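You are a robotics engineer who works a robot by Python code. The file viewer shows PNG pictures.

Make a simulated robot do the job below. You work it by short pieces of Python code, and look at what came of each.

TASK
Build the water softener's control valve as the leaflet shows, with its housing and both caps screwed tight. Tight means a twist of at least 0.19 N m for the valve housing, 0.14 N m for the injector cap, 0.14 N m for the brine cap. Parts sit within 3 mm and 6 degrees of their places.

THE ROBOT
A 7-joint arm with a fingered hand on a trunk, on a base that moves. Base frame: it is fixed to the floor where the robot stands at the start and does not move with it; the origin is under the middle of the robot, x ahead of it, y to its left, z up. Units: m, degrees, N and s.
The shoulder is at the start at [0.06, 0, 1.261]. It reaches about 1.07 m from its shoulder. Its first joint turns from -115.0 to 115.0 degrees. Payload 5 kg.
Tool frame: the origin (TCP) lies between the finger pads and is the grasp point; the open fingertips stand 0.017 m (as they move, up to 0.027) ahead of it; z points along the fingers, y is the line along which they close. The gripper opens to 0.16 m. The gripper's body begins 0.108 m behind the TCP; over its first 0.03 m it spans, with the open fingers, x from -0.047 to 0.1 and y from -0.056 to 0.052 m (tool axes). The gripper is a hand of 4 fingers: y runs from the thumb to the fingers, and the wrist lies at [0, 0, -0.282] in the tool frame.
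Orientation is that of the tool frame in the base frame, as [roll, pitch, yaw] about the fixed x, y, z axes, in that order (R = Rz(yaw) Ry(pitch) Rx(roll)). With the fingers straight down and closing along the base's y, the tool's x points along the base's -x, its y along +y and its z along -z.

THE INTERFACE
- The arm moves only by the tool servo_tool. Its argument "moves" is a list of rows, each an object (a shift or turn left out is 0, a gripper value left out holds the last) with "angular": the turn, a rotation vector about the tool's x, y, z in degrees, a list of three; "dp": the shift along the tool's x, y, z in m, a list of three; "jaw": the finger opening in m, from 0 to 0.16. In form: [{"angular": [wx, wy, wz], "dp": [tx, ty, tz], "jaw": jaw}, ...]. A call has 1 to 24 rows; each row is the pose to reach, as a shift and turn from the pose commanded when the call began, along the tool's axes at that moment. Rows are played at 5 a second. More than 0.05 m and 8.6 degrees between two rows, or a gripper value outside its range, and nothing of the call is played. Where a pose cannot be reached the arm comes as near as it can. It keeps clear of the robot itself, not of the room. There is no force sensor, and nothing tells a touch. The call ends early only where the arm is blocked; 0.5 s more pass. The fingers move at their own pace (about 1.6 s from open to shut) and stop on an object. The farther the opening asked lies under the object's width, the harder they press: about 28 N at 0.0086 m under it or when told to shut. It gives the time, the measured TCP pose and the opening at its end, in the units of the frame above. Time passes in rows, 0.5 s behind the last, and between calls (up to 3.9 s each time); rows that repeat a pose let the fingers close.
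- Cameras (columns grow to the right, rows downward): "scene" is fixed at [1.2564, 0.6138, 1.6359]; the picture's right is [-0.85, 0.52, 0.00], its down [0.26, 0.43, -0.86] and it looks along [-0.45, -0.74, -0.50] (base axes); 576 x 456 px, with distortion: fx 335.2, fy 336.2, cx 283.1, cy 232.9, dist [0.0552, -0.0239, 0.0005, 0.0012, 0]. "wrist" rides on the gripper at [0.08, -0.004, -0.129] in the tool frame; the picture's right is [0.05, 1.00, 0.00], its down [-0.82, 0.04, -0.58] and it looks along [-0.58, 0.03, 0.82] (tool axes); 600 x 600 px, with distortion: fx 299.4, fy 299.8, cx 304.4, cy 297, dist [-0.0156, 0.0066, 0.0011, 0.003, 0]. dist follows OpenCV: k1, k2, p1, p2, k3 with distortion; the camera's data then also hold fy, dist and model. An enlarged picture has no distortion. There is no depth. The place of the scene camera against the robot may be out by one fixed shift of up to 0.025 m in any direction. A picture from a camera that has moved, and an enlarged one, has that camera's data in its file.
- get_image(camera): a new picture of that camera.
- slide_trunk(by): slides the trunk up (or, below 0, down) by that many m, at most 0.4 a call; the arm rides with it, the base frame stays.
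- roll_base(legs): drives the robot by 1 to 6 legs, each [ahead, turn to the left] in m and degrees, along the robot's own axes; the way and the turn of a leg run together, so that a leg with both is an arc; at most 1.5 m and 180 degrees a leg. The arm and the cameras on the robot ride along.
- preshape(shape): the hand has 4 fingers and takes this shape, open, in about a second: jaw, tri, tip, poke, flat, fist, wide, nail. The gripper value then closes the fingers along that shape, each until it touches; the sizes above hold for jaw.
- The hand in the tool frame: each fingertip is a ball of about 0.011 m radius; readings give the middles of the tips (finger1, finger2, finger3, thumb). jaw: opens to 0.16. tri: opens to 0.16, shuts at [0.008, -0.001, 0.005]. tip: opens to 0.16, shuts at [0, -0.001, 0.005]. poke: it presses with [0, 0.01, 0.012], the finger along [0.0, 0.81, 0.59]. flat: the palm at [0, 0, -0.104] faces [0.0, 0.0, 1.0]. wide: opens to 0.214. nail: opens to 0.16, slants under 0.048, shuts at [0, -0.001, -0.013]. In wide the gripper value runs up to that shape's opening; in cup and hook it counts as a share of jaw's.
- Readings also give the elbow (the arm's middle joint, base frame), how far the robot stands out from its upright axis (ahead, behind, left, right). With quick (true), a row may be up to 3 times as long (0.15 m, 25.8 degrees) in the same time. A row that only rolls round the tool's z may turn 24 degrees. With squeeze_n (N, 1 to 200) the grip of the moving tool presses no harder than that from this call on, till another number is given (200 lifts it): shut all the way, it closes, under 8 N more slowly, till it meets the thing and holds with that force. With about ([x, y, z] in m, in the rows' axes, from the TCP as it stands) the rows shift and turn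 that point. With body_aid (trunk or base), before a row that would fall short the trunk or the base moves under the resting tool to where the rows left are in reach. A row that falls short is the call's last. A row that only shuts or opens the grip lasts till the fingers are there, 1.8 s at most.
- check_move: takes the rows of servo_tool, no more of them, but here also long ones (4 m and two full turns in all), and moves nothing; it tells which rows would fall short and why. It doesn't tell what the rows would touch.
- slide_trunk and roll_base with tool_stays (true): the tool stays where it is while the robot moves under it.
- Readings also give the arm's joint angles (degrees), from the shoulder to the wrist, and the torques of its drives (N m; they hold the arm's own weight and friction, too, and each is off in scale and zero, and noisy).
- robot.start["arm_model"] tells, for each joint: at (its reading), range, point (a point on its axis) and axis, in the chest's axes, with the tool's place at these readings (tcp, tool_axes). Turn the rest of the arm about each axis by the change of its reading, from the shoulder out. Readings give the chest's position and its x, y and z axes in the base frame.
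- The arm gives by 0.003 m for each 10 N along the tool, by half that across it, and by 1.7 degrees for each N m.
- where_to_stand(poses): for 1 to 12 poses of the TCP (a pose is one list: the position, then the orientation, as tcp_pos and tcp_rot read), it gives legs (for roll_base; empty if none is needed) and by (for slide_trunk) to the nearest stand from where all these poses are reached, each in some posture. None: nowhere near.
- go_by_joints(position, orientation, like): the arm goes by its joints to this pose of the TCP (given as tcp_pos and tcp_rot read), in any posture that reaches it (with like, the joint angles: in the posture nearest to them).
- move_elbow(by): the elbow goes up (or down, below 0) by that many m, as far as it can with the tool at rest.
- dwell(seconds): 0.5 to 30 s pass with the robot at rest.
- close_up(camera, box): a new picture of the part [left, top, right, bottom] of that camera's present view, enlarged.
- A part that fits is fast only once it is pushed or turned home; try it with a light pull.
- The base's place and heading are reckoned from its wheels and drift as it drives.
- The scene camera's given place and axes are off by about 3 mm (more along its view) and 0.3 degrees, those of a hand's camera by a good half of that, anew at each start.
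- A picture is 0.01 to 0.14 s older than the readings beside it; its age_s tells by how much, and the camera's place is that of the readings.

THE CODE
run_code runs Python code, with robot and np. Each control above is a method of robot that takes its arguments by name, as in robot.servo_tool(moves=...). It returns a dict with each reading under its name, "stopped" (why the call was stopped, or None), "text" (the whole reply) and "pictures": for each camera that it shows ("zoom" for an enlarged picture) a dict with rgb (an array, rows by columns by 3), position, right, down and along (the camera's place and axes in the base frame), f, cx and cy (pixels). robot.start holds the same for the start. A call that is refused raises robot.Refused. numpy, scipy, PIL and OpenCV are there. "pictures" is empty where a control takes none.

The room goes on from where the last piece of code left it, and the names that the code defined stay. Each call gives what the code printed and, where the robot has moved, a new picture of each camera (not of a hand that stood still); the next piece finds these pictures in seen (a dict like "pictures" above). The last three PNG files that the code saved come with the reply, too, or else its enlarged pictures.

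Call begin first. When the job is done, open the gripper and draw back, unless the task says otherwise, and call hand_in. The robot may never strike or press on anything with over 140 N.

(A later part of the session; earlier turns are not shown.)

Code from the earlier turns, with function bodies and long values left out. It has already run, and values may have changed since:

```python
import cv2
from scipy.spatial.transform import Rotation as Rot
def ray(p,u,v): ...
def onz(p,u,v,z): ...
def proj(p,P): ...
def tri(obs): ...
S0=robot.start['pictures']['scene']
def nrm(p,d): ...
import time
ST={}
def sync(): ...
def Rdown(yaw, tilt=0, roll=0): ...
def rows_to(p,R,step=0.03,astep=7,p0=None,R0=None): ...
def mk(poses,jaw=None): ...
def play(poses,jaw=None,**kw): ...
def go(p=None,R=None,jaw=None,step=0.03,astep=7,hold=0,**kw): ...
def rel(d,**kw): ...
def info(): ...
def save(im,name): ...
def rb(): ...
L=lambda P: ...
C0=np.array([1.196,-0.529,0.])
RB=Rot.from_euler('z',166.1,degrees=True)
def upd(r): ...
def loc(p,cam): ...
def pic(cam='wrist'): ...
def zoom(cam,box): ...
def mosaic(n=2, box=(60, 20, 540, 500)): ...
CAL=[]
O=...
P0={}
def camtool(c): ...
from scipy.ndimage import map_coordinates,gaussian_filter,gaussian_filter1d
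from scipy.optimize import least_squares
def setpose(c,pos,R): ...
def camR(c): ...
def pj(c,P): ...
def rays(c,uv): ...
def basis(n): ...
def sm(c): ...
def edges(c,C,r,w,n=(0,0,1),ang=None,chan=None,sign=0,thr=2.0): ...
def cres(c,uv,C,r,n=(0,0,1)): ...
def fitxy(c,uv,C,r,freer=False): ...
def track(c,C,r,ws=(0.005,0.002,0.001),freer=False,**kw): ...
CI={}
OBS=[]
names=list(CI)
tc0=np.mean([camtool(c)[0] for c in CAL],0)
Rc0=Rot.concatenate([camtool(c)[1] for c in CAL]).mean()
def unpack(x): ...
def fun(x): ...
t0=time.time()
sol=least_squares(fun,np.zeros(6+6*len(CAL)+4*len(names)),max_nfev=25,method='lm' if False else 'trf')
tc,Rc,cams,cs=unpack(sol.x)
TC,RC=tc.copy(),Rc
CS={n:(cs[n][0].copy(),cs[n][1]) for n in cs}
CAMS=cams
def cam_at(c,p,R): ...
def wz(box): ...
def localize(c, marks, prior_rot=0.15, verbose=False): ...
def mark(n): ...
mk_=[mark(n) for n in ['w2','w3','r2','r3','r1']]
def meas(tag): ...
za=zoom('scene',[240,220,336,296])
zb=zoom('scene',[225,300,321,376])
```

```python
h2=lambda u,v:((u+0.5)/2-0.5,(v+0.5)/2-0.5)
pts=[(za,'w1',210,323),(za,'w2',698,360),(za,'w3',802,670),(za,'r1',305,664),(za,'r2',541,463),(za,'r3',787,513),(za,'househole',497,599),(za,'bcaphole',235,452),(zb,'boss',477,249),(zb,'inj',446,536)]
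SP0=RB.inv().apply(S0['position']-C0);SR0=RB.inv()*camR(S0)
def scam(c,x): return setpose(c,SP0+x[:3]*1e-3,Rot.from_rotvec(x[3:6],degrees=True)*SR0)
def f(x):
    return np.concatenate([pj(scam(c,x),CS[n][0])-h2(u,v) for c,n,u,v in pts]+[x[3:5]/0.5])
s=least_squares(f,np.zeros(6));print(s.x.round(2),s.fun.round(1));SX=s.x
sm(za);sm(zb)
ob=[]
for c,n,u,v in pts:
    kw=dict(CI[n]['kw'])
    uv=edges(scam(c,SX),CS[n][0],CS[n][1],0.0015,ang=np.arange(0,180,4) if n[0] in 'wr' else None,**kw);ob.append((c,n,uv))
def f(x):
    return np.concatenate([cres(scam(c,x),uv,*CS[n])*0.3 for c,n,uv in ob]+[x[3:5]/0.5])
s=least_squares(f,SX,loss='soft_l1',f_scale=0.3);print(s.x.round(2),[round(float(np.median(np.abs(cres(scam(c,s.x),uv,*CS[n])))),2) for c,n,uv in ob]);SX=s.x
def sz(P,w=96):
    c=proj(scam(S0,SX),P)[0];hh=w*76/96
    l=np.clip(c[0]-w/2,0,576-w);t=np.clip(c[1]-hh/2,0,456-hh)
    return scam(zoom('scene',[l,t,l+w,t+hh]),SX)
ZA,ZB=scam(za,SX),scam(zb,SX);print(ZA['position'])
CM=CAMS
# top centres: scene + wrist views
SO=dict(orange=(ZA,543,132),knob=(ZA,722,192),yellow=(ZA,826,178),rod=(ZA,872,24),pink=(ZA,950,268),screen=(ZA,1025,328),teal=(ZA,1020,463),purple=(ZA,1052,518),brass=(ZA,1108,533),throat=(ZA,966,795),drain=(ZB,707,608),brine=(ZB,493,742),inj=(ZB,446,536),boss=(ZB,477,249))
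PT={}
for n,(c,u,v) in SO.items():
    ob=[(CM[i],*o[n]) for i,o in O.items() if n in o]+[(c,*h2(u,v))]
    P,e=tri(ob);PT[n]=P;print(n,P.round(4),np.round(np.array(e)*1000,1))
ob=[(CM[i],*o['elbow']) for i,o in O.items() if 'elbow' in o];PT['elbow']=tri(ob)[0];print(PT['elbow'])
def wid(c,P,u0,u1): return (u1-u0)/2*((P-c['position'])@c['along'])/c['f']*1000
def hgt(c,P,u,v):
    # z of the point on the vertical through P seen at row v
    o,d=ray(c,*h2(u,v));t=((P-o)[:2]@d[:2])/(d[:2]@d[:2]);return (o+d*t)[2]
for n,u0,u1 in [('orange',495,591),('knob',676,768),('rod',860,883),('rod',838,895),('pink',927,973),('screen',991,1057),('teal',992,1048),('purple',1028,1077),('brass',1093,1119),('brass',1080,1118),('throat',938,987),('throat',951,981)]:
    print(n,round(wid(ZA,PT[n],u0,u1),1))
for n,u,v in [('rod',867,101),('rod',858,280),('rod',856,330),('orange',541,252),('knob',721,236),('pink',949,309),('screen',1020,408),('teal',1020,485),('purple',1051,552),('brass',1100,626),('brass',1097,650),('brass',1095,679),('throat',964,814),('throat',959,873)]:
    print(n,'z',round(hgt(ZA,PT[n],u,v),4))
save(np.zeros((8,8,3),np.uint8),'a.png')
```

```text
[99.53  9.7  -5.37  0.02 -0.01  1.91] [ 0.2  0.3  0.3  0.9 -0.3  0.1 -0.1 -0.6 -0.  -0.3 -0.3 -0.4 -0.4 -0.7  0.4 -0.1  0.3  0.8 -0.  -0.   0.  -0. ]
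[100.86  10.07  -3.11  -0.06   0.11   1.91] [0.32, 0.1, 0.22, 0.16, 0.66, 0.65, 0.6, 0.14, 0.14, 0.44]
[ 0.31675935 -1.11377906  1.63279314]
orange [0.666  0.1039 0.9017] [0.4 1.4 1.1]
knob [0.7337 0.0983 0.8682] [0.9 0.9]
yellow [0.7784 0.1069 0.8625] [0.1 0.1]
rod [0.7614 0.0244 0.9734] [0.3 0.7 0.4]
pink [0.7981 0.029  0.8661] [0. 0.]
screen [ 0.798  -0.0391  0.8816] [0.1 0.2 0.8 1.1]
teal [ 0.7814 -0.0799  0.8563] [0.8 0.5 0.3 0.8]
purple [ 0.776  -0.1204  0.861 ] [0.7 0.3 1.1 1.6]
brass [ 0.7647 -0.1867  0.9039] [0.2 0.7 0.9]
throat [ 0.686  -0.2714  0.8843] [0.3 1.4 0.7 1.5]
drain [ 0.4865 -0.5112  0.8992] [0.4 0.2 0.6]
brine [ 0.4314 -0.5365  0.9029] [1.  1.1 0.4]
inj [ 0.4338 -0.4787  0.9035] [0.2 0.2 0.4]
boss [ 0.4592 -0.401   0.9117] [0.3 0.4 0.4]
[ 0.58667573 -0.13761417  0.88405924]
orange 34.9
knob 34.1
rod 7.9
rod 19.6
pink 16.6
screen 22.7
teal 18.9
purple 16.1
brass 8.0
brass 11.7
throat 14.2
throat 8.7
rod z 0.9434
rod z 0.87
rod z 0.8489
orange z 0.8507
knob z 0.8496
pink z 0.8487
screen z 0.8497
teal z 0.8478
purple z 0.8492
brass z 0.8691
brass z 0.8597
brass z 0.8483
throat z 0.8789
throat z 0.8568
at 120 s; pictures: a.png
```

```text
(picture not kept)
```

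```python
def wzP(P,size=0.06,minw=100):
    c=cam_at(dict(f=299.4,cx=304.4,cy=297.),ST['cp'],ST['cR'])
    u=pj(c,np.array(P));d=(np.array(P)-c['position'])@c['along'];w=min(590,max(minw,size/d*299.4))
    l=np.clip(u[0]-w/2,0,600-w);t=np.clip(u[1]-w/2,0,600-w)
    return wz([l,t,l+w,t+w])
go((0.45,-0.3,1.08),Rdown(0))
VV=[]
for p,yaw in [((0.43,-0.46,0.98),0),((0.47,-0.46,0.98),0),((0.45,-0.45,0.98),-45),((0.45,-0.45,0.98),-90),((0.45,-0.47,0.98),-180),((0.43,-0.46,0.98),0)]:
    if abs(yaw-(0 if not VV else lasty))>170: go(p,Rdown((yaw+lasty)/2))
    go(p,Rdown(yaw),hold=2);info();lasty=yaw
    c=mosaic(2,(110,90,490,470));VV.append(cam_at(c,ST['cp'],ST['cR']))
save(np.vstack([np.hstack([cv2.resize(c['rgb'],(500,500),interpolation=cv2.INTER_AREA) for c in VV[i:i+3]]) for i in (0,3)]),'a.png')
```

```text
t 124.5 p [ 0.42889551 -0.46137804  0.9793    ] err mm [-1.1 -1.4 -0.7] rot err [ 0.1 -0.1 -0.1] gap 0.1602 q [55.6, 43.1, 5.7, 93.5, -18.9, 50.9, -150.9]
t 125.4 p [ 0.46666276 -0.45955181  0.9792    ] err mm [-3.3  0.4 -0.8] rot err [0.1 0.  0. ] gap 0.1602 q [51.4, 45.9, 4.2, 87.7, -18.5, 54.4, -150.2]
t 127.5 p [ 0.4503861  -0.45039374  0.9792    ] err mm [ 0.4 -0.4 -0.8] rot err [ 0.   0.  -0.2] gap 0.1602 q [45.0, 43.5, -5.7, 92.5, -7.9, 51.7, -111.8]
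t 129.4 p [ 0.44929625 -0.4497363   0.9809    ] err mm [-0.7  0.3  0.9] rot err [ 0.1 -0.1 -0. ] gap 0.1602 q [37.5, 44.4, -16.1, 92.5, 2.1, 52.9, -74.7]
t 132.5 p [ 0.45053318 -0.47013655  0.9807    ] err mm [ 0.5 -0.1  0.7] rot err [ 0.1 -0.2 -0.4] gap 0.1602 q [24.1, 52.2, -38.9, 89.0, 22.0, 61.9, -2.8]
t 138.6 p [ 0.43013832 -0.45890713  0.9797    ] err mm [ 0.1  1.1 -0.3] rot err [0.  0.1 0. ] gap 0.1602 q [54.8, 42.9, 5.0, 93.6, -18.4, 50.9, -151.0]
at 139 s; pictures: scene, wrist, a.png
```

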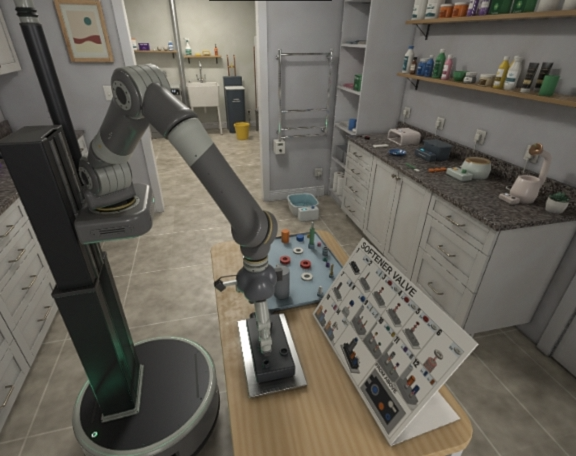

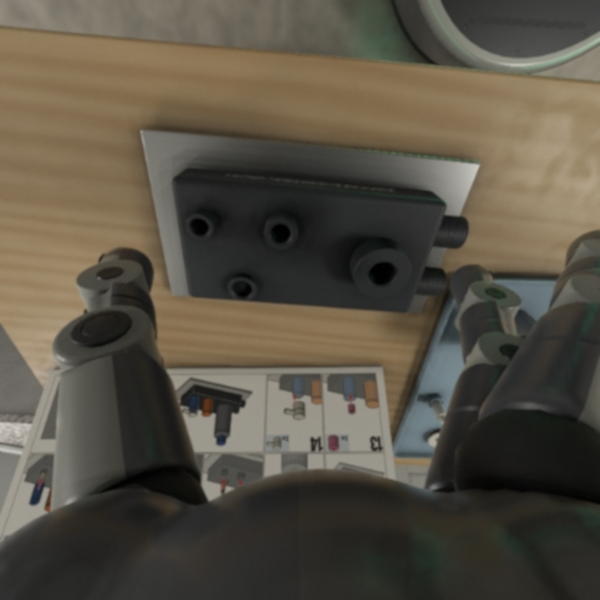

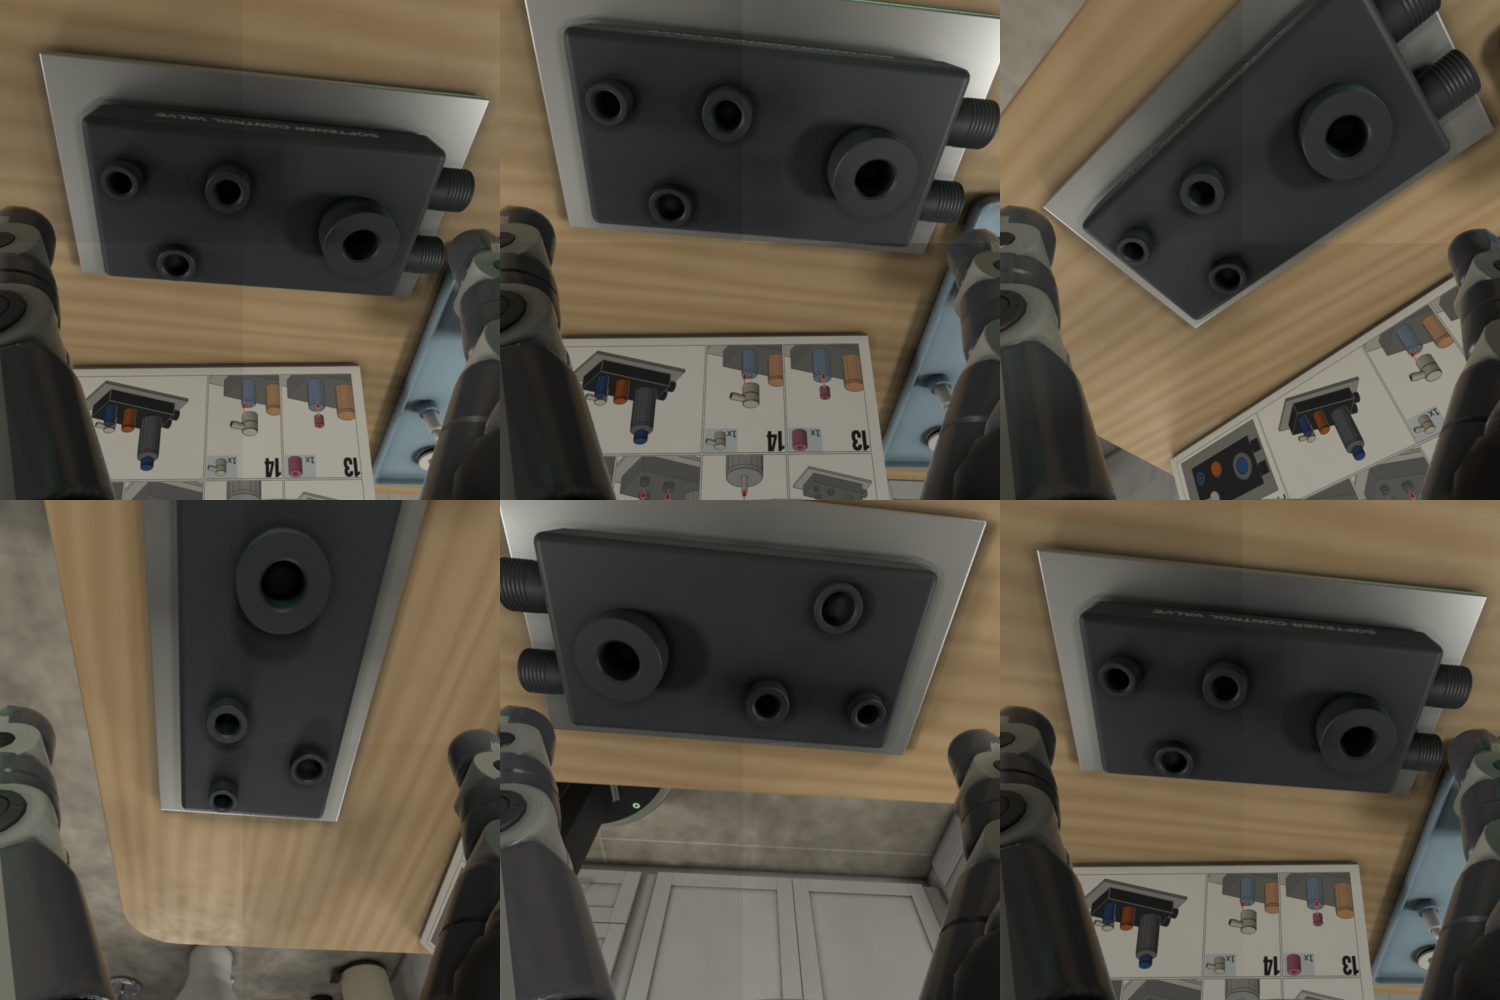

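```python
def gam(im,g=0.55): return (255*(im/255.)**g).astype(np.uint8)
save(np.hstack([gam(wzP(PT['boss'],0.05,60)['rgb']),gam(wzP(PT['inj'],0.04,60)['rgb'])]),'a.png')
KH=dict(chan=(1,1,1),sign=1)
VN=['boss','inj','brine','drain'];VR=dict(boss=0.0102,inj=0.0072,brine=0.0062,drain=0.008)
views=VV+[ZB]
ob=[]
for i,c in enumerate(views):
    for n in VN:
        o=track(c,PT[n],VR[n],ws=(0.003,0.0015,0.0008),freer=True,**KH)
        print(i,n,((o[0]-PT[n])*1000).round(1),round(o[1]*1000,2),len(o[2]),np.median(np.abs(o[3])).round(2));ob.append((i,n,o[2]))
def unp(x):
    cc=[cam_at(c,c['cp']+x[6*i:6*i+3]*1e-3,Rot.from_rotvec(x[6*i+3:6*i+6],degrees=True)*c['cR']) for i,c in enumerate(VV)]+[ZB]
    k=6*len(VV);return cc,{n:(PT[n]+x[k+4*j:k+4*j+3]*1e-3,VR[n]+x[k+4*j+3]*1e-3) for j,n in enumerate(VN)}
def f(x):
    cc,v=unp(x);e=np.concatenate([cres(cc[i],uv,*v[n]) for i,n,uv in ob])
    d=x[:6*len(VV)].reshape(-1,6)
    return np.concatenate([np.sign(e)*np.sqrt(np.log1p((e/0.6)**2))*0.4,(d/np.array([1,1,1,.15,.15,.15])).ravel()])
s=least_squares(f,np.zeros(6*len(VV)+16),max_nfev=30);VC,VM=unp(s.x)
print(s.x[:36].reshape(-1,6).round(2))
for n in VN: print(n,VM[n][0].round(4),round(VM[n][1]*1000,2))
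```

```text
0 boss [3.4 3.1 0. ] 10.25 90 0.1
0 inj [2.3 0.8 0. ] 9.29 63 0.69
0 brine [3.4 1.7 0. ] 6.27 90 0.07
0 drain [3.8 2.5 0. ] 8.26 90 0.05
1 boss [3.  2.3 0. ] 10.25 90 0.07
1 inj [2.8 2.3 0. ] 7.26 90 0.06
1 brine [2.8 1.2 0. ] 6.28 90 0.05
1 drain [3.4 1.9 0. ] 8.26 90 0.08
2 boss [1.1 1.5 0. ] 10.25 90 0.08
2 inj [1.  1.5 0. ] 7.22 90 0.05
2 brine [1.1 0.4 0. ] 6.2 90 0.09
2 drain [1.4 1.4 0. ] 8.21 90 0.06
3 boss [0.4 1.  0. ] 10.21 90 0.07
3 inj [0.2 1.6 0. ] 7.16 90 0.07
3 brine [-0.   0.9  0. ] 6.15 90 0.1
3 drain [0.1 1.6 0. ] 8.16 90 0.07
4 boss [1.3 1.6 0. ] 10.21 90 0.08
4 inj [1.7 2.  0. ] 7.21 90 0.1
4 brine [1.5 1.3 0. ] 6.2 90 0.08
4 drain [1.9 2.1 0. ] 8.23 90 0.06
5 boss [1.1 1.1 0. ] 10.21 90 0.08
5 inj [1.2 1.4 0. ] 7.21 90 0.07
5 brine [1.4 0.5 0. ] 6.22 90 0.06
5 drain [1.5 1.2 0. ] 8.21 90 0.07
6 boss [ 0.2 -0.6  0. ] 10.3 90 0.17
6 inj [ 0.2 -0.   0. ] 7.31 90 0.14
6 brine [ 0.1 -0.1  0. ] 6.33 90 0.12
6 drain [ 0.5 -0.2  0. ] 8.29 90 0.1
[[-2.5  -1.83 -1.89 -0.    0.05 -0.  ]
 [-2.2  -1.29 -1.69  0.07  0.11  0.06]
 [-0.73 -0.28 -1.09 -0.07 -0.05 -0.03]
 [ 0.09  0.55  0.29 -0.16 -0.08  0.11]
 [-0.55 -0.65 -0.27 -0.17  0.11 -0.24]
 [-0.96 -0.25 -0.71  0.01  0.05 -0.01]]
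boss [ 0.4598 -0.3999  0.9102] 10.27
inj [ 0.4342 -0.4776  0.9023] 7.24
brine [ 0.4316 -0.5362  0.9024] 6.22
drain [ 0.4873 -0.5104  0.898 ] 8.25
at 139 s; pictures: a.png
```

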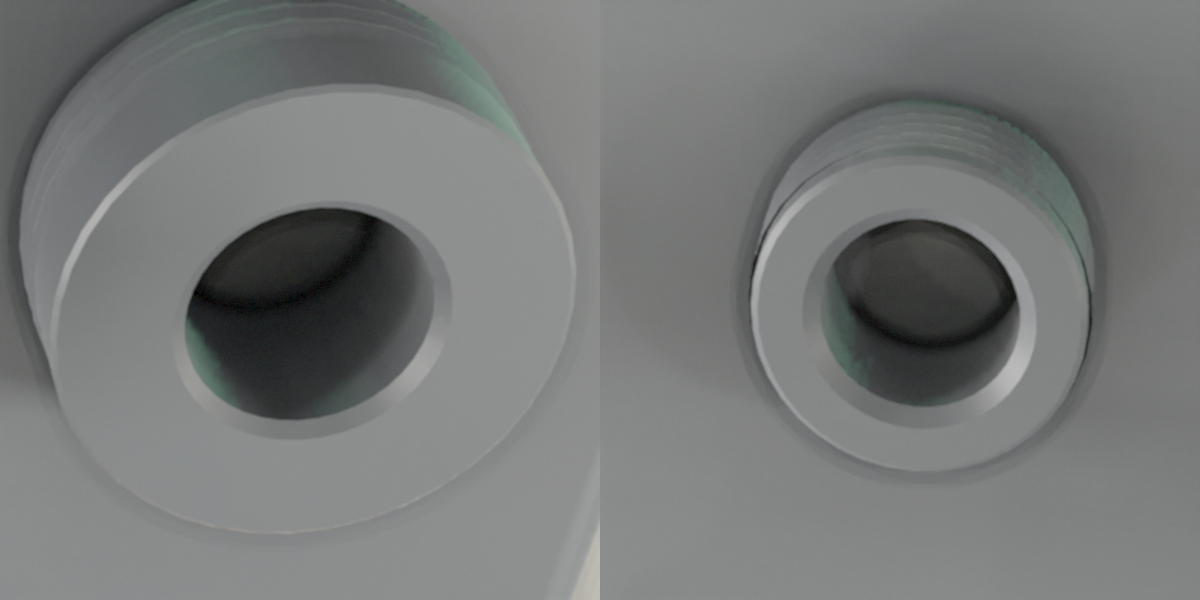

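```python
VM={n:(VM[n][0],VM[n][1]) for n in VM}
def vmark(n): return (VM[n][0],VM[n][1],KH,(0.004,0.0015,0.0008))
def axis(x): 
    n=np.array([np.tan(np.radians(x[3])),np.tan(np.radians(x[4])),1.]);return n/np.linalg.norm(n)
def fsamples(c,x,ft):
    # points on the model and outward directions
    n=axis(x);B=np.array(x[:3])
    if ft['k']=='sil':
        zs=np.linspace(ft['z0'],ft['z1'],ft.get('n',int(max(5,min(30,(ft['z1']-ft['z0'])/0.0008)))))
        v=c['position']-B;v=v-n*(v@n);d=np.linalg.norm(v);v/=d;s=np.cross(n,v);a=ft['r']/d
        U=np.vstack([np.tile(v*a+sg*s*np.sqrt(1-a*a),(len(zs),1)) for sg in (1,-1)])
        P=B+np.outer(np.r_[zs,zs],n)+U*ft['r'];T=np.tile(n,(len(P),1))
    else:
        C=B+n*ft['z'];v=c['position']-C;v=v-n*(v@n);v/=np.linalg.norm(v);s=np.cross(n,v)
        a0,a1={'near':(-70,70),'far':(105,255),'all':(0,355)}.get(ft['w'],ft['w']) if isinstance(ft['w'],str) else ft['w']
        th=np.radians(np.arange(a0,a1+1,5));U=np.outer(np.cos(th),v)+np.outer(np.sin(th),s)
        P=C+U*ft['r'];T=np.cross(n,U)
    q=pj(c,P);t=pj(c,P+T*1e-4)-q;t/=np.linalg.norm(t,axis=1)[:,None];N=np.c_[t[:,1],-t[:,0]]
    N*=np.sign(((pj(c,P+U*1e-4)-q)*N).sum(1))[:,None]
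    return P,q,N
def occluded(c,P,occ):
    m=np.zeros(len(P),bool)
    d=P-c['position'];L=np.linalg.norm(d,axis=1);d=d/L[:,None]
    for S,r in occ:
        t=d@(S-c['position']);m|=(np.linalg.norm(c['position']+d*t[:,None]-S,axis=1)<r)&(t<L+0.004)
    return m
def fedges(c,x,ft,w,chan,occ=()):
    P,q,N=fsamples(c,x,ft);im=sm(c);H,W=im.shape[:2]
    wp=max(2.5,w*c['f']/((P[0]-c['position'])@c['along']));ss=np.arange(-wp,wp+0.01,0.5)
    uv=q[:,None,:]+N[:,None,:]*ss[None,:,None]
    ok=(uv[...,0].min(1)>2)&(uv[...,0].max(1)<W-3)&(uv[...,1].min(1)>2)&(uv[...,1].max(1)<H-3)&~occluded(c,P,occ)
    v=np.stack([map_coordinates(im[...,k],[uv[...,1],uv[...,0]],order=1) for k in range(3)],-1)
    g=-gaussian_filter1d(v,1.5,axis=1,order=1)*2
    ch=ft.get('chan',chan)
    g=np.linalg.norm(g,axis=-1) if ch is None else g@(np.array(ch,float)/np.linalg.norm(ch))
    idx=[];pts=[]
    for i in np.where(ok)[0]:
        k=np.argmax(g[i])
        if g[i,k]<ft.get('thr',1.5) or k<1 or k>len(ss)-2: continue
        y0,y1,y2=g[i,k-1:k+2];d=0.5*(y0-y2)/(y0-2*y1+y2-1e-9)
        idx.append(i);pts.append(q[i]+N[i]*(ss[k]+0.5*np.clip(d,-1,1)))
    return np.array(idx,int),np.array(pts).reshape(-1,2)
def fitpart(cs_,x0,M,prior=(5,5,5,5,5),ws=(0.003,0.0015,0.0007,0.0005),occ=(),free=(),show=None):
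    # x = bottom centre (m) and the axis' lean towards x and y (deg); free: (feature index, key) fitted too
    x0=np.array(x0,float);sc=np.array([1e-3]*3+[1,1]);y=np.zeros(5+len(free))
    def cur(y):
        F=[dict(f) for f in M['f']]
        for j,(i,k) in enumerate(free):
            for ii in np.atleast_1d(i): F[ii][k]+=y[5+j]*1e-3
        return x0+y[:5]*sc,F
    for w in ws:
        x,F=cur(y);ob=[]
        for c in cs_:
            for i,ft in enumerate(F):
                if ft.get('cam',c['cam'])!=c['cam']: continue
                idx,pts=fedges(c,x,ft,w,M.get('chan'),occ)
                if len(idx): ob.append((c,i,idx,pts))
        def res(y):
            x,F=cur(y);R=[]
            for c,i,idx,pts in ob:
                P,q,N=fsamples(c,x,F[i]);R.append(((pts-q[idx])*N[idx]).sum(1))
            return R
        s0=max(0.5,w*1500*0.6 if w>0.001 else 0.5)
        def f(y):
            e=np.concatenate(res(y));return np.concatenate([np.sign(e)*np.sqrt(np.log1p((e/s0)**2))*0.6,y[:5]/np.array(prior),y[5:]/3])
        y=least_squares(f,y,max_nfev=25).x
    x,F=cur(y);R=res(y)
    fitpart.q=' '.join(f"{c['cam'][0]}{i}:{int((np.abs(r)<1).sum())}/{len(r)}" for (c,i,idx,pts),r in zip(ob,R));fitpart.F=F;fitpart.y=y
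    if show:
        ims=[]
        for c in cs_:
            im=np.ascontiguousarray(gam(c['rgb'],0.75))
            for ft in F:
                if ft.get('cam',c['cam'])!=c['cam']: continue
                for u in fsamples(c,x,ft)[1][::2]:
                    if np.all(np.abs(u)<3000): cv2.circle(im,(int(u[0]*16),int(u[1]*16)),14,(255,0,255),-1,cv2.LINE_AA,4)
            ims.append(cv2.resize(im,(int(im.shape[1]*600/im.shape[0]),600),interpolation=cv2.INTER_CUBIC))
        save(np.hstack(ims),show)
    return x
def sil(r,z0,z1,**k): return dict(k='sil',r=r*1e-3,z0=z0*1e-3,z1=z1*1e-3,**k)
def cir(r,z,w,**k): return dict(k='c',r=r*1e-3,z=z*1e-3,w=w,**k)
def fx(x): return f"({x[0]*1e3:.1f},{x[1]*1e3:.1f},{x[2]*1e3:.1f}) lean ({x[3]:.1f},{x[4]:.1f})"
def tips(c=None,r=0.0125):
    p,R=(ST['cp'],ST['cR']) if c is None else toolof(c)
    ft=np.array(ST['r']['fingertips']);out=[]
    for k,sg in ((1,1),(3,-1)):
        for s in np.linspace(0,0.06,7): out.append((p+R.apply(ft[k]+s*np.array([0,sg*0.66,-0.75])),r+s*0.04))
    return out
def toolof(c):
    R=camR(c)*RC.inv();return c['position']-R.apply(TC),R
GREEN=(-0.5,1,-0.5)
MP=dict(chan=GREEN,f=[sil(10,25,90),cir(10,93.5,'far'),sil(4,105,120,chan=None),cir(10,1,'near')])
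go((0.5,-0.3,1.08),Rdown(0));go((0.70,0.0,1.08));go((0.7604,0.0254,1.02),jaw=0.06);info()
go((0.7604,0.0254,0.94),hold=1);info()
c=wzP((0.7614,0.0244,0.90),0.2)
s_=sz((0.7614,0.0244,0.92))
M=dict(MP);M['f']=MP['f'][:3]
x=fitpart([c],[0.7614,0.0244,0.849,0,0],M,show='a.png',occ=tips());print(fx(x),fitpart.q)
x=fitpart([s_],[0.7614,0.0244,0.849,0,0],M,show='b.png',occ=tips(),prior=(5,1,1,5,0.1),free=[((0,1),'r'),(1,'z')]);print(fx(x),fitpart.q,fitpart.y[5:])
```

```text
t 145.3 p [0.76276306 0.02486522 1.0189    ] err mm [ 2.4 -0.5 -1.1] rot err [ 0.   0.1 -0.1] gap 0.0706 q [3.5, 55.1, 10.4, 63.6, -30.1, 73.1, -103.4]
t 146.7 p [0.76211053 0.02583692 0.9424    ] err mm [1.7 0.4 2.4] rot err [-0.1  0.1 -0.1] gap 0.0591 q [3.4, 61.4, 10.4, 63.9, -28.9, 65.4, -99.9]
(757.8,22.7,848.9) lean (1.7,0.1) w0:59/59 w1:15/15 w2:35/36
(760.7,24.5,849.1) lean (0.3,0.0) s0:33/34 s1:9/9 s2:31/36 [-0.45055425  0.61782997]
at 147 s; pictures: scene, wrist, a.png, b.png
```

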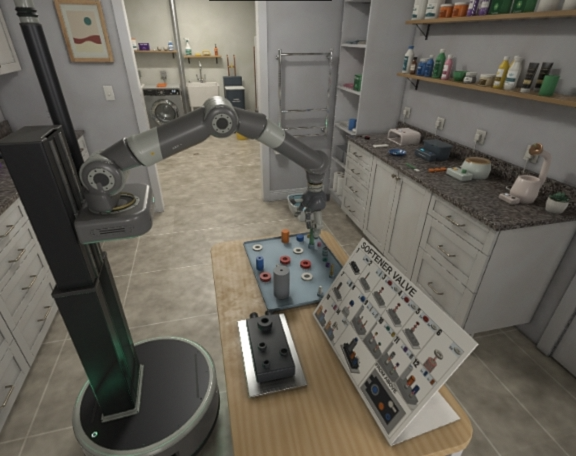

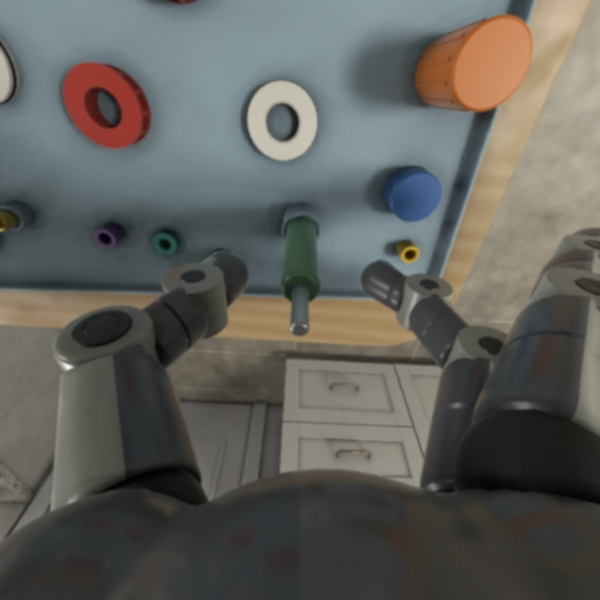

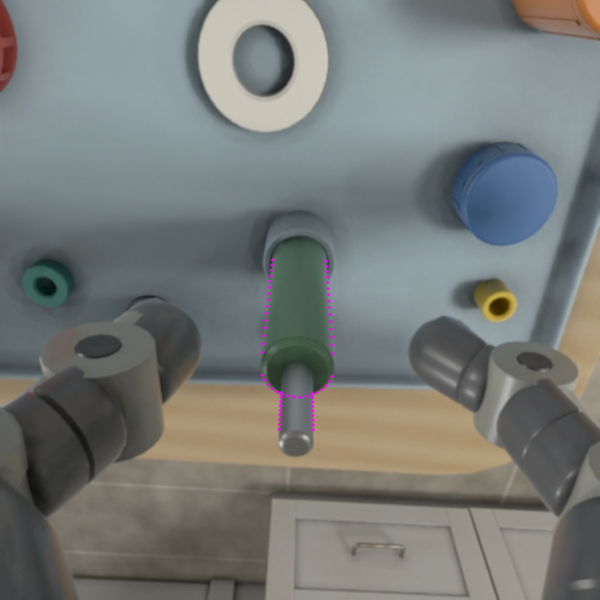

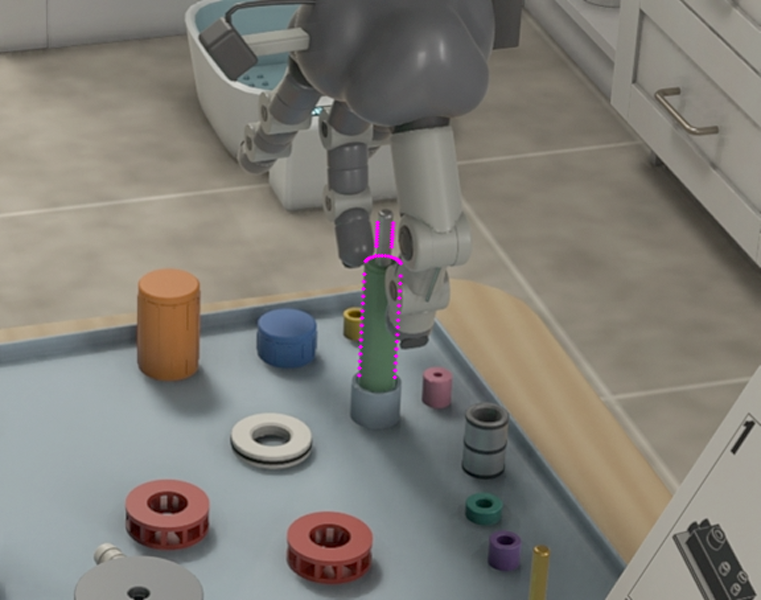

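```python
c=wz([40,30,480,470]);c,xx=localize(c,[mark('w2'),mark('r3')],verbose=True);print(xx.round(2))
tp,tR=toolof(c);print(tp)
c2=cam_at(wzP((0.7614,0.0244,0.92),0.11),tp,tR)
M=dict(chan=GREEN,f=[sil(9.8,25,90),cir(9.8,93,'far'),sil(4,105,120,chan=None),cir(4,123.5,'far',chan=None)])
x=fitpart([c2,s_],[0.7614,0.0244,0.849,0,0],M,occ=tips(c2),prior=(5,5,0.01,5,5),free=[((0,1),'r'),(1,'z'),((2,3),'r'),(3,'z')],show='b.png');print(fx(x),fitpart.q,fitpart.y[5:].round(2))
im=c['rgb'].copy();ft=np.array(ST['r']['fingertips']);print(ft)
for k in (1,3):
    P=tp+tR.apply(ft[k]);u=pj(c,P);rr=0.011/np.linalg.norm(P-c['position'])*c['f']
    cv2.circle(im,(int(u[0]*16),int(u[1]*16)),int(rr*16),(255,0,255),1,cv2.LINE_AA,4)
save(cv2.resize(im[250:430,180:560],None,fx=3,fy=3,interpolation=cv2.INTER_CUBIC),'a.png')
```

```text
[(90, 0.15), (90, 0.26)]
[ 1.24  1.79 -0.02  0.06 -0.01  0.01]
[0.76164483 0.02718616 0.93998228]
(760.7,24.7,849.0) lean (0.5,0.0) w0:53/53 w1:11/11 w2:35/36 w3:29/31 s0:33/34 s1:10/10 s2:33/36 s3:26/31 [ 0.23  0.78 -0.01  1.31]
[[ 0.0301  0.1223 -0.0133]
 [-0.0002  0.0396  0.0061]
 [-0.0307  0.1217 -0.0123]
 [ 0.0004 -0.0425  0.004 ]]
at 147 s; pictures: b.png, a.png
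```

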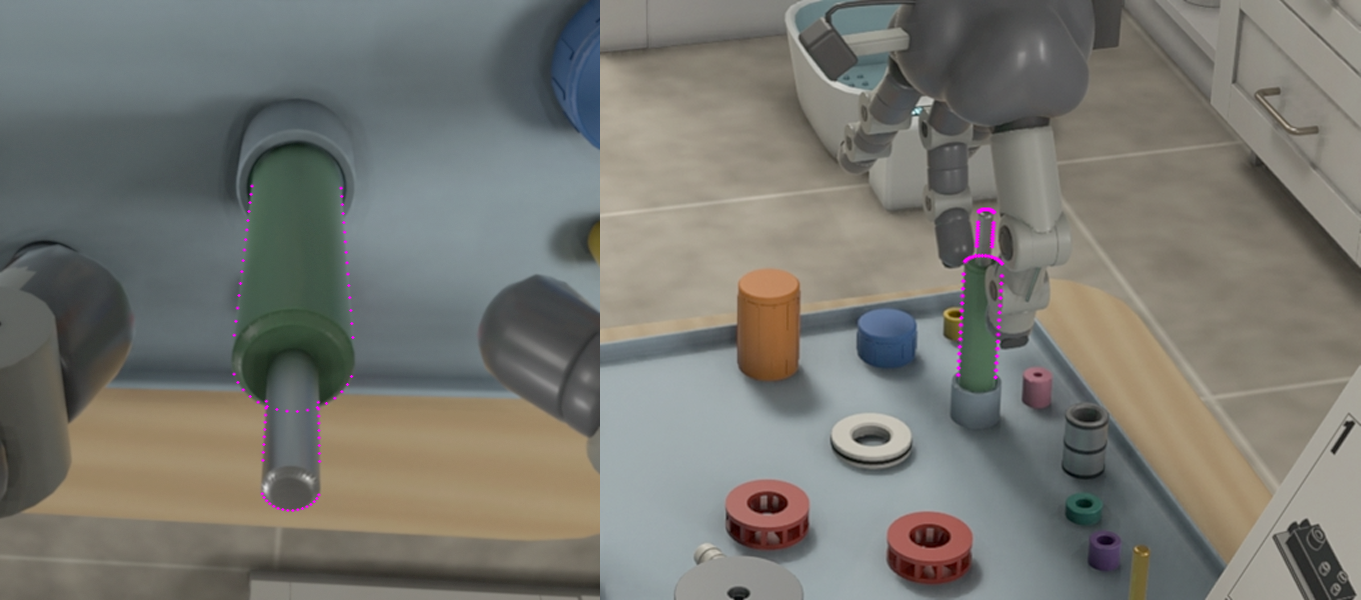

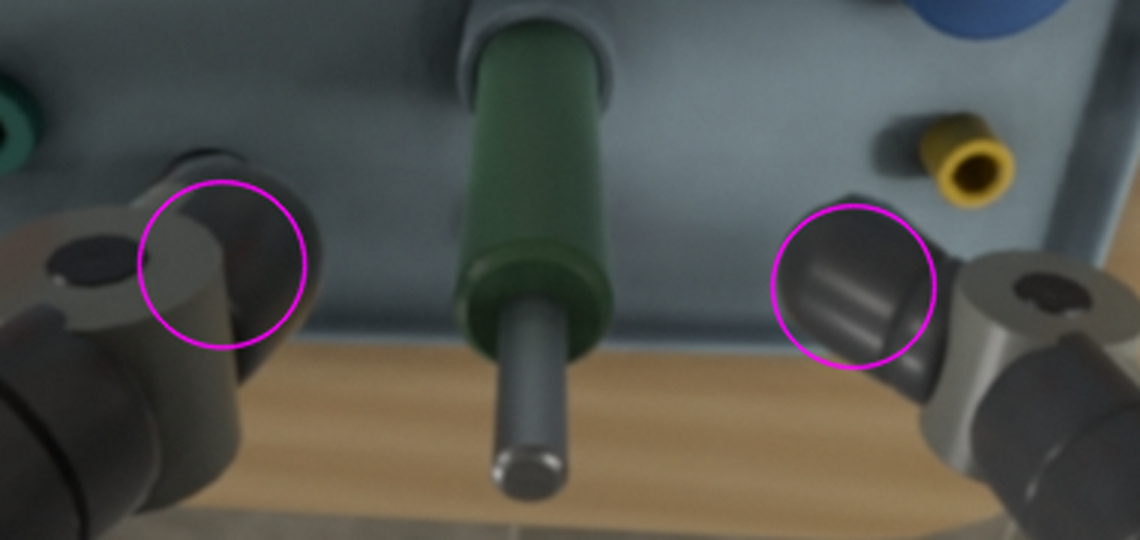

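```python
MP=dict(chan=GREEN,f=[sil(10,3,90),cir(10,93.8,'far'),sil(4,105,120,chan=None),cir(4,124.8,'far',chan=None),cir(10,1,'near')])
rel((-0.0003,-0.0025,-0.004),jaw=0.03,hold=2)
c=wz([40,30,480,470]);c,xx=localize(c,[mark('w2'),mark('r3')]);print(toolof(c)[0])
r=go(jaw=0.0,hold=1,squeeze_n=12);print(r['text'])
def inhand(x,c):
    p,R=toolof(c);return np.r_[R.inv().apply(x[:3]-p),R.inv().apply(axis(x))]
def fromhand(hh,p,R):
    n=R.apply(hh[3:]);return np.r_[p+R.apply(hh[:3]),np.degrees(np.arctan(n[:2]/n[2]))]
c=wz([40,30,480,470]);c,xx=localize(c,[mark('w2'),mark('r3')]);tp,tR=toolof(c);print(tp)
c2=cam_at(wzP((0.7614,0.0244,0.92),0.11),tp,tR)
M=dict(chan=GREEN,f=[sil(10,25,90)]+MP['f'][1:4])
x=fitpart([c2,sz((0.7614,0.0244,0.92))],[0.7607,0.0247,0.849,0,0],M,occ=tips(c2),show='b.png');print(fx(x),fitpart.q)
HH=inhand(x,c2);print(HH)
```

```text
[0.76083517 0.02423571 0.935874  ]
t: 150.4
tcp_pos: [0.4514, -0.3683, 0.9378]
tcp_rot: [-180.0, -0.1, -14.0]
finger_gap: 0.0168
shape: tip
fingertips: [[0.0303, 0.1025, 0.0018], [-0.0002, 0.0178, 0.0063], [-0.0297, 0.1019, 0.0022], [0.0003, -0.0202, 0.0042]]
joint angles: [3.7, 61.5, 10.4, 64.2, -28.7, 64.7, -100.0]
joint torques: [0.62, -31.82, 1.27, -10.41, -0.07, -0.29, -0.26]
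elbow: [0.7944, -0.4132, 1.4135]
joints allow a turn about the tool's z of: [320.0, -80.0]
trunk travel left (down, up): [-0.871, 0.119]
robot x, y, heading: [1.1976, -0.5276, 166.1]
stands out: [0.817, 0.302, 0.345, 0.345]
chest position: [1.1959, -0.5304, 1.2613]
chest axes: [[-0.9701, 0.2427, -0.0001], [-0.2427, -0.9701, -0.0001], [-0.0001, 0.0, 1.0]]
[0.76078491 0.02355658 0.93609808]
(760.7,24.3,849.9) lean (0.2,-0.6) w0:28/28 w1:4/4 w2:35/36 w3:29/31 s0:32/32 s1:9/9 s2:29/36 s3:23/31
[ 0.00007028  0.00065196  0.08617552 -0.00438405 -0.00937352 -0.99994646]
at 150 s; pictures: scene, wrist, b.png
```

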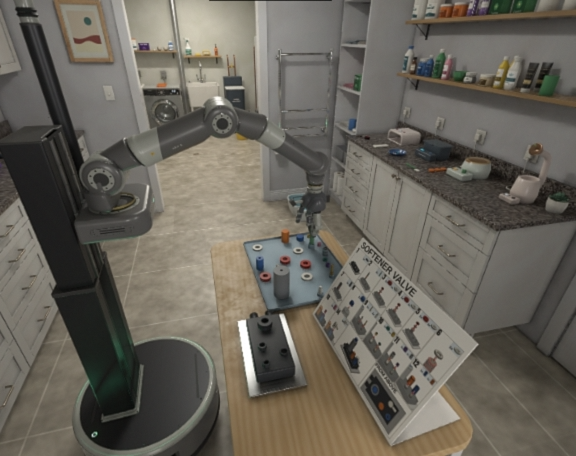

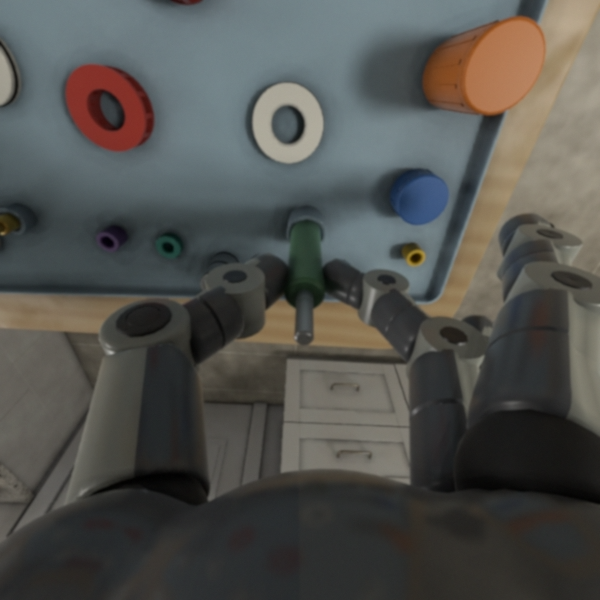

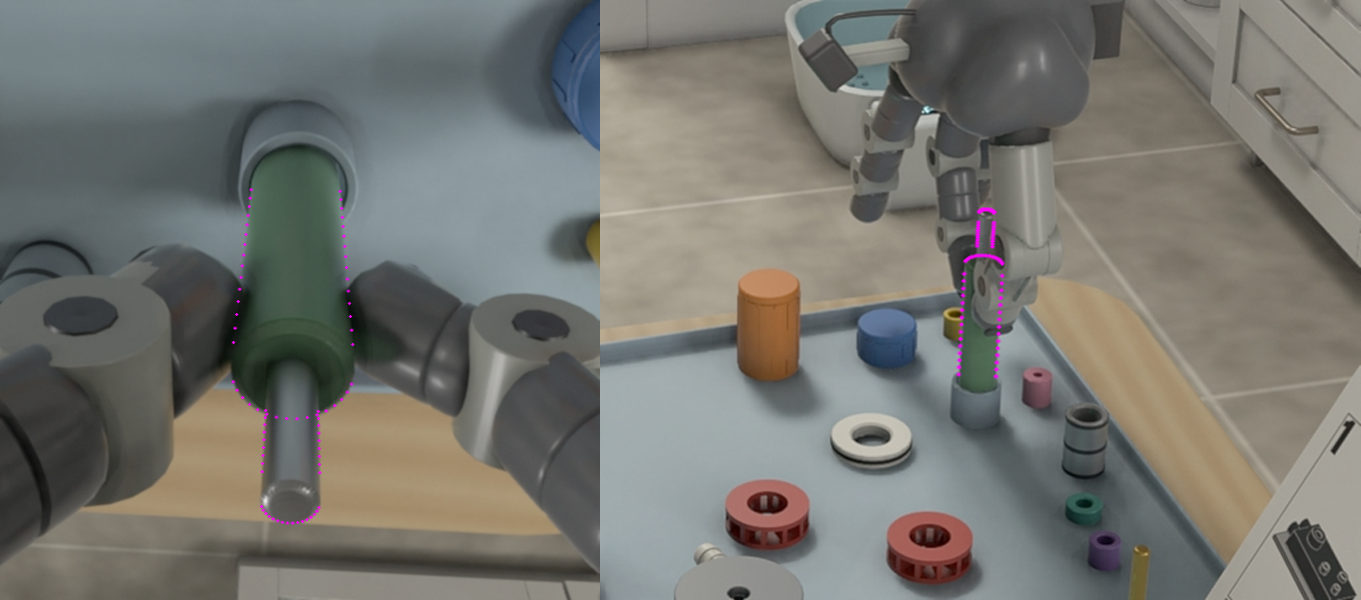

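```python
rel((0,0,0.03),step=0.006);rel((0,0,0.10))
go((0.55,-0.1,1.08));go((0.4598,-0.3999,1.08));go((0.4598,-0.3999,0.9114+0.086+0.012),hold=1);info()
def vloc(marks=('boss','inj','brine','drain'),extra=(),verbose=False,box=None):
    mks=[vmark(n) for n in marks]+list(extra)
    if box is None:
        c=cam_at(dict(f=299.4,cx=304.4,cy=297.),ST['cp'],ST['cR'])
        u=np.array([pj(c,m[0]) for m in mks]);lo=u.min(0)-35;hi=u.max(0)+35;w=min(590,max(hi-lo));m=(lo+hi)/2
        l,t=np.clip(m-w/2,0,600-w);box=[l,t,l+w,t+w]
    c,xx=localize(wz(box),mks,verbose=verbose);vloc.c=c;vloc.x=xx
    return toolof(c)
def look(M,tp,tR,zc,size,show='a.png',scene=True,prior=(5,5,5,5,5),ws=(0.003,0.0015,0.0007,0.0005),**k):
    global HH
    x0=fromhand(HH,tp,tR);P=x0[:3]+[0,0,zc]
    c=cam_at(wzP(P,size),tp,tR);cs_=[c]+([sz(P)] if scene else [])
    x=fitpart(cs_,x0,M,occ=tips(c),show=show,prior=prior,ws=ws,**k);HH=inhand(x,c);look.cs=cs_
    print('part',fx(x),fitpart.q,'| hand',(HH[:3]*1e3).round(1));return x
tp,tR=vloc(('inj','brine','drain'),verbose=True);print(vloc.x.round(2))
x=look(MP,tp,tR,0.05,0.13);print((x[:3]-VM['boss'][0])*1e3)
```

```text
t 158.9 p [ 0.4597486  -0.39914383  1.0094    ] err mm [-0.1  0.8  0. ] rot err [ 0.   0.2 -0.1] gap 0.0165 q [48.9, 37.3, 5.3, 98.8, -18.3, 51.6, -145.0]
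[(90, 0.1), (90, 0.16), (90, 0.09)]
[ 0.23  0.76 -0.08  0.03  0.16  0.06]
part (460.2,-400.0,923.2) lean (0.3,0.5) w0:38/40 w1:9/10 w2:33/36 w3:13/31 w4:29/29 s0:35/35 s1:5/5 s2:20/36 s3:9/12 s4:29/29 | hand [-0.5 -0.9 86.2]
[ 0.41858039 -0.10338936 13.00269586]
at 159 s; pictures: scene, wrist, a.png
```

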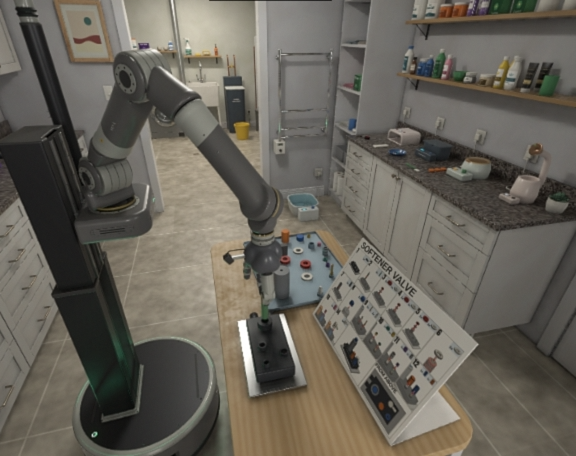

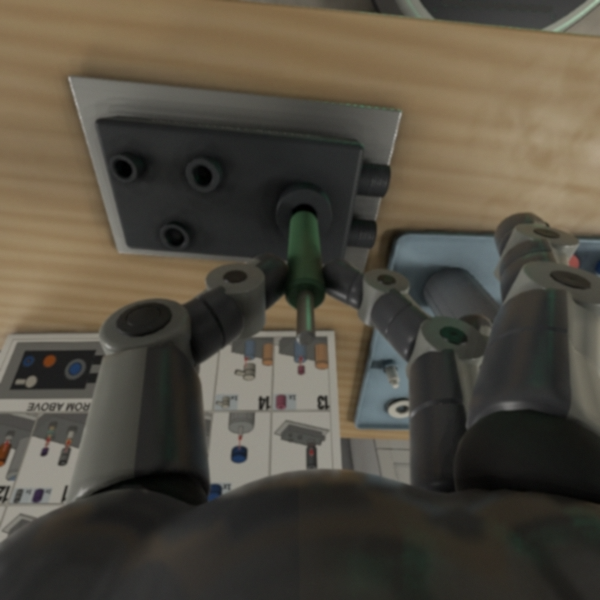

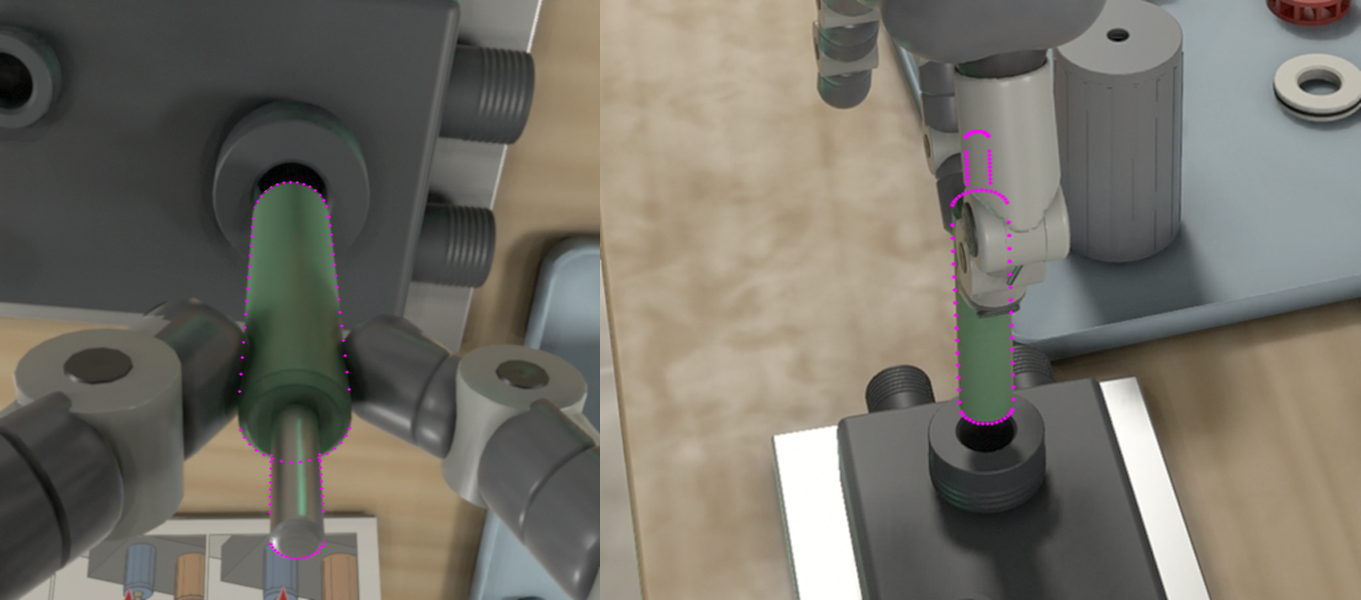

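```python
BOSS=VM['boss'][0].copy();BOSS[2]=0.9114
MPw=dict(chan=GREEN,f=[sil(10,3,90),cir(10,93.8,'far',cam='wrist'),sil(4,105,120,chan=None,cam='wrist'),cir(10,1,'near')])
def corr(x,T,z,gain=1.0,step=0.004):
    d=np.r_[(T[:2]-x[:2])*gain,z-x[2]];rel(d,step=step,hold=1)
corr(x,BOSS,BOSS[2]+0.002)
tp,tR=vloc(('inj','brine','drain'));x=look(MPw,tp,tR,0.05,0.13,show=None);print(((x[:3]-BOSS)*1e3).round(1))
if np.linalg.norm(x[:2]-BOSS[:2])<0.0015:
    corr(x,BOSS,BOSS[2]-0.006,step=0.002)
    MPi=dict(chan=GREEN,f=[sil(10,27,90)]+MPw['f'][1:3])
    tp,tR=vloc(('inj','brine','drain'));x=look(MPi,tp,tR,0.05,0.13);print(((x[:3]-BOSS)*1e3).round(1),vloc.x.round(1));info()
```

```text
part (458.8,-399.8,913.8) lean (0.2,0.6) w0:25/40 w1:11/11 w2:35/36 w3:27/29 s0:33/33 s3:29/29 | hand [-0.5 -0.8 86.1]
[-1.   0.1  2.4]
part (459.5,-400.6,904.7) lean (0.7,-0.0) w0:22/33 w1:7/7 w2:35/36 s0:25/25 | hand [-0.2 -0.2 86.7]
[-0.3 -0.7 -6.7] [-1.  -0.5  0.1  0.   0.1  0. ]
t 161.1 p [ 0.45967261 -0.40050185  0.992     ] err mm [-0.7 -0.6  0.8] rot err [ 0.1  0.2 -0.1] gap 0.0165 q [49.0, 39.1, 5.2, 98.8, -17.9, 49.4, -144.3]
at 161 s; pictures: scene, wrist, a.png
```

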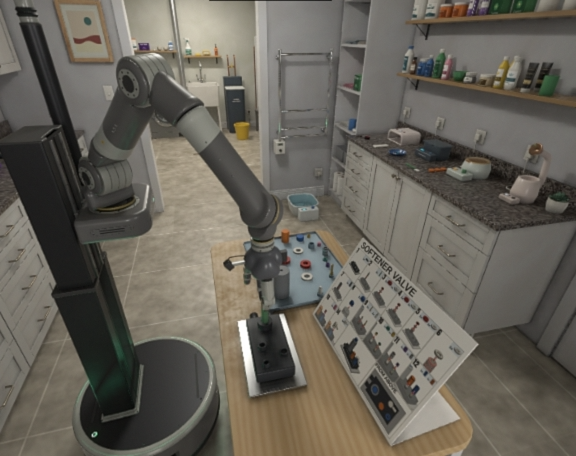

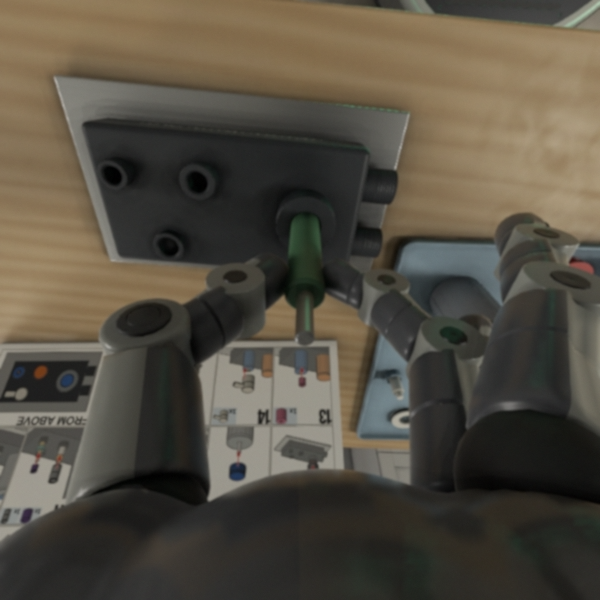

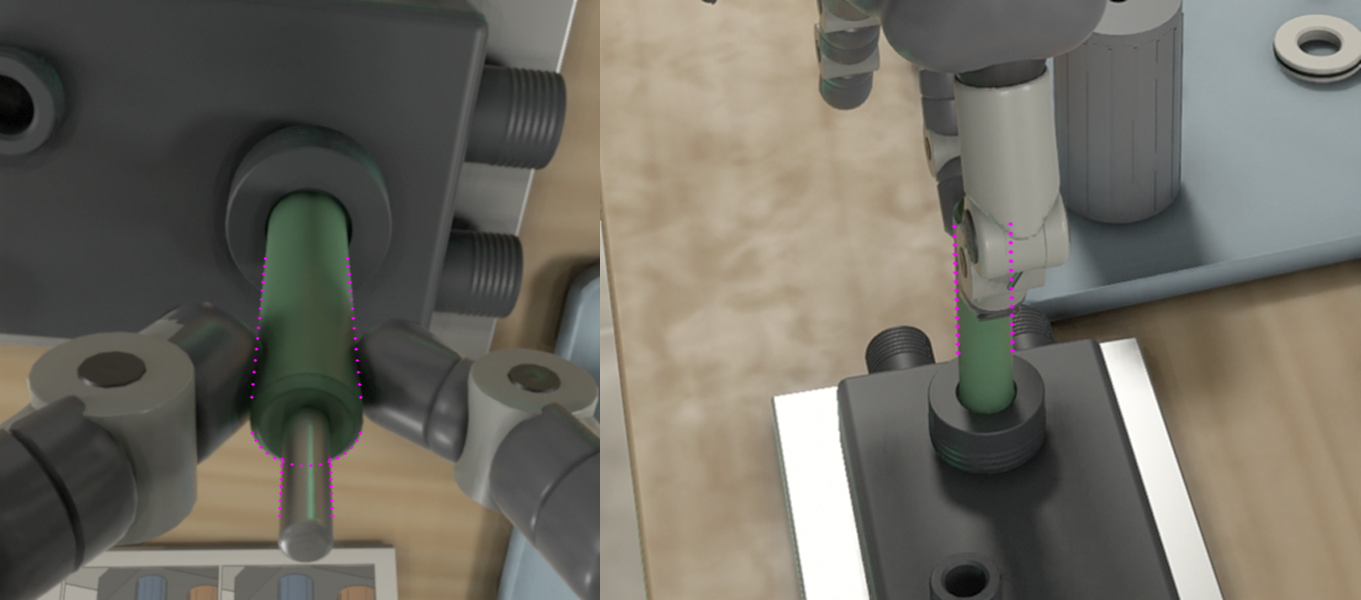

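```python
MPi=dict(chan=GREEN,f=[sil(10,35,90)]+MPw['f'][1:3]+[cir(4,124.8,'far',chan=None,cam='wrist')])
for k in range(7):
    zp=x[2]
    rel((-0.0003*(k==0),0.0003*(k==0),-0.004 if k<3 else -0.003),step=0.002,hold=1)
    tp,tR=vloc(('inj','brine','drain'));x=look(MPi,tp,tR,0.06,0.11,show='a.png');print(((x[:3]-BOSS)*1e3).round(1),vloc.x.round(1),ST['r']['joint torques'])
    if zp-x[2]<0.001 and k>2: break
```

```text
part (459.4,-400.5,900.4) lean (0.7,-0.1) w0:25/30 w1:8/8 w2:35/36 w3:27/31 s0:21/21 | hand [-0.  -0.  86.5]
[ -0.4  -0.6 -11. ] [-0.6 -0.9 -0.2  0.   0.1  0.1] [0.1, -25.23, -0.06, -9.07, -0.02, -0.4, -0.23]
part (459.7,-400.5,896.8) lean (0.9,0.7) w0:20/30 w1:8/8 w2:36/36 w3:24/31 s0:23/23 | hand [ 0.3 -1.1 86.5]
[ -0.1  -0.6 -14.6] [-0.   0.2  0.1 -0.   0.1  0.1] [0.29, -24.79, 0.06, -9.21, -0.07, -0.19, -0.27]
part (459.3,-400.5,893.3) lean (1.2,0.5) w0:26/30 w1:0/7 w2:36/36 w3:7/31 s0:23/23 | hand [ 0.7 -0.8 85.8]
[ -0.5  -0.7 -18.1] [-0.  -0.1 -0.1 -0.   0.1  0.1] [0.05, -25.44, 0.07, -9.1, 0.06, -0.35, -0.22]
part (459.4,-400.3,893.1) lean (0.3,0.2) w0:22/28 w2:36/36 w3:14/30 s0:17/17 | hand [-0.6 -0.3 84.1]
[ -0.4  -0.4 -18.3] [-1.3 -0.2  1.  -0.   0.1  0.1] [0.32, -23.73, -0.13, -7.7, 0.01, -0.29, -0.27]
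at 165 s; pictures: scene, wrist, a.png
```

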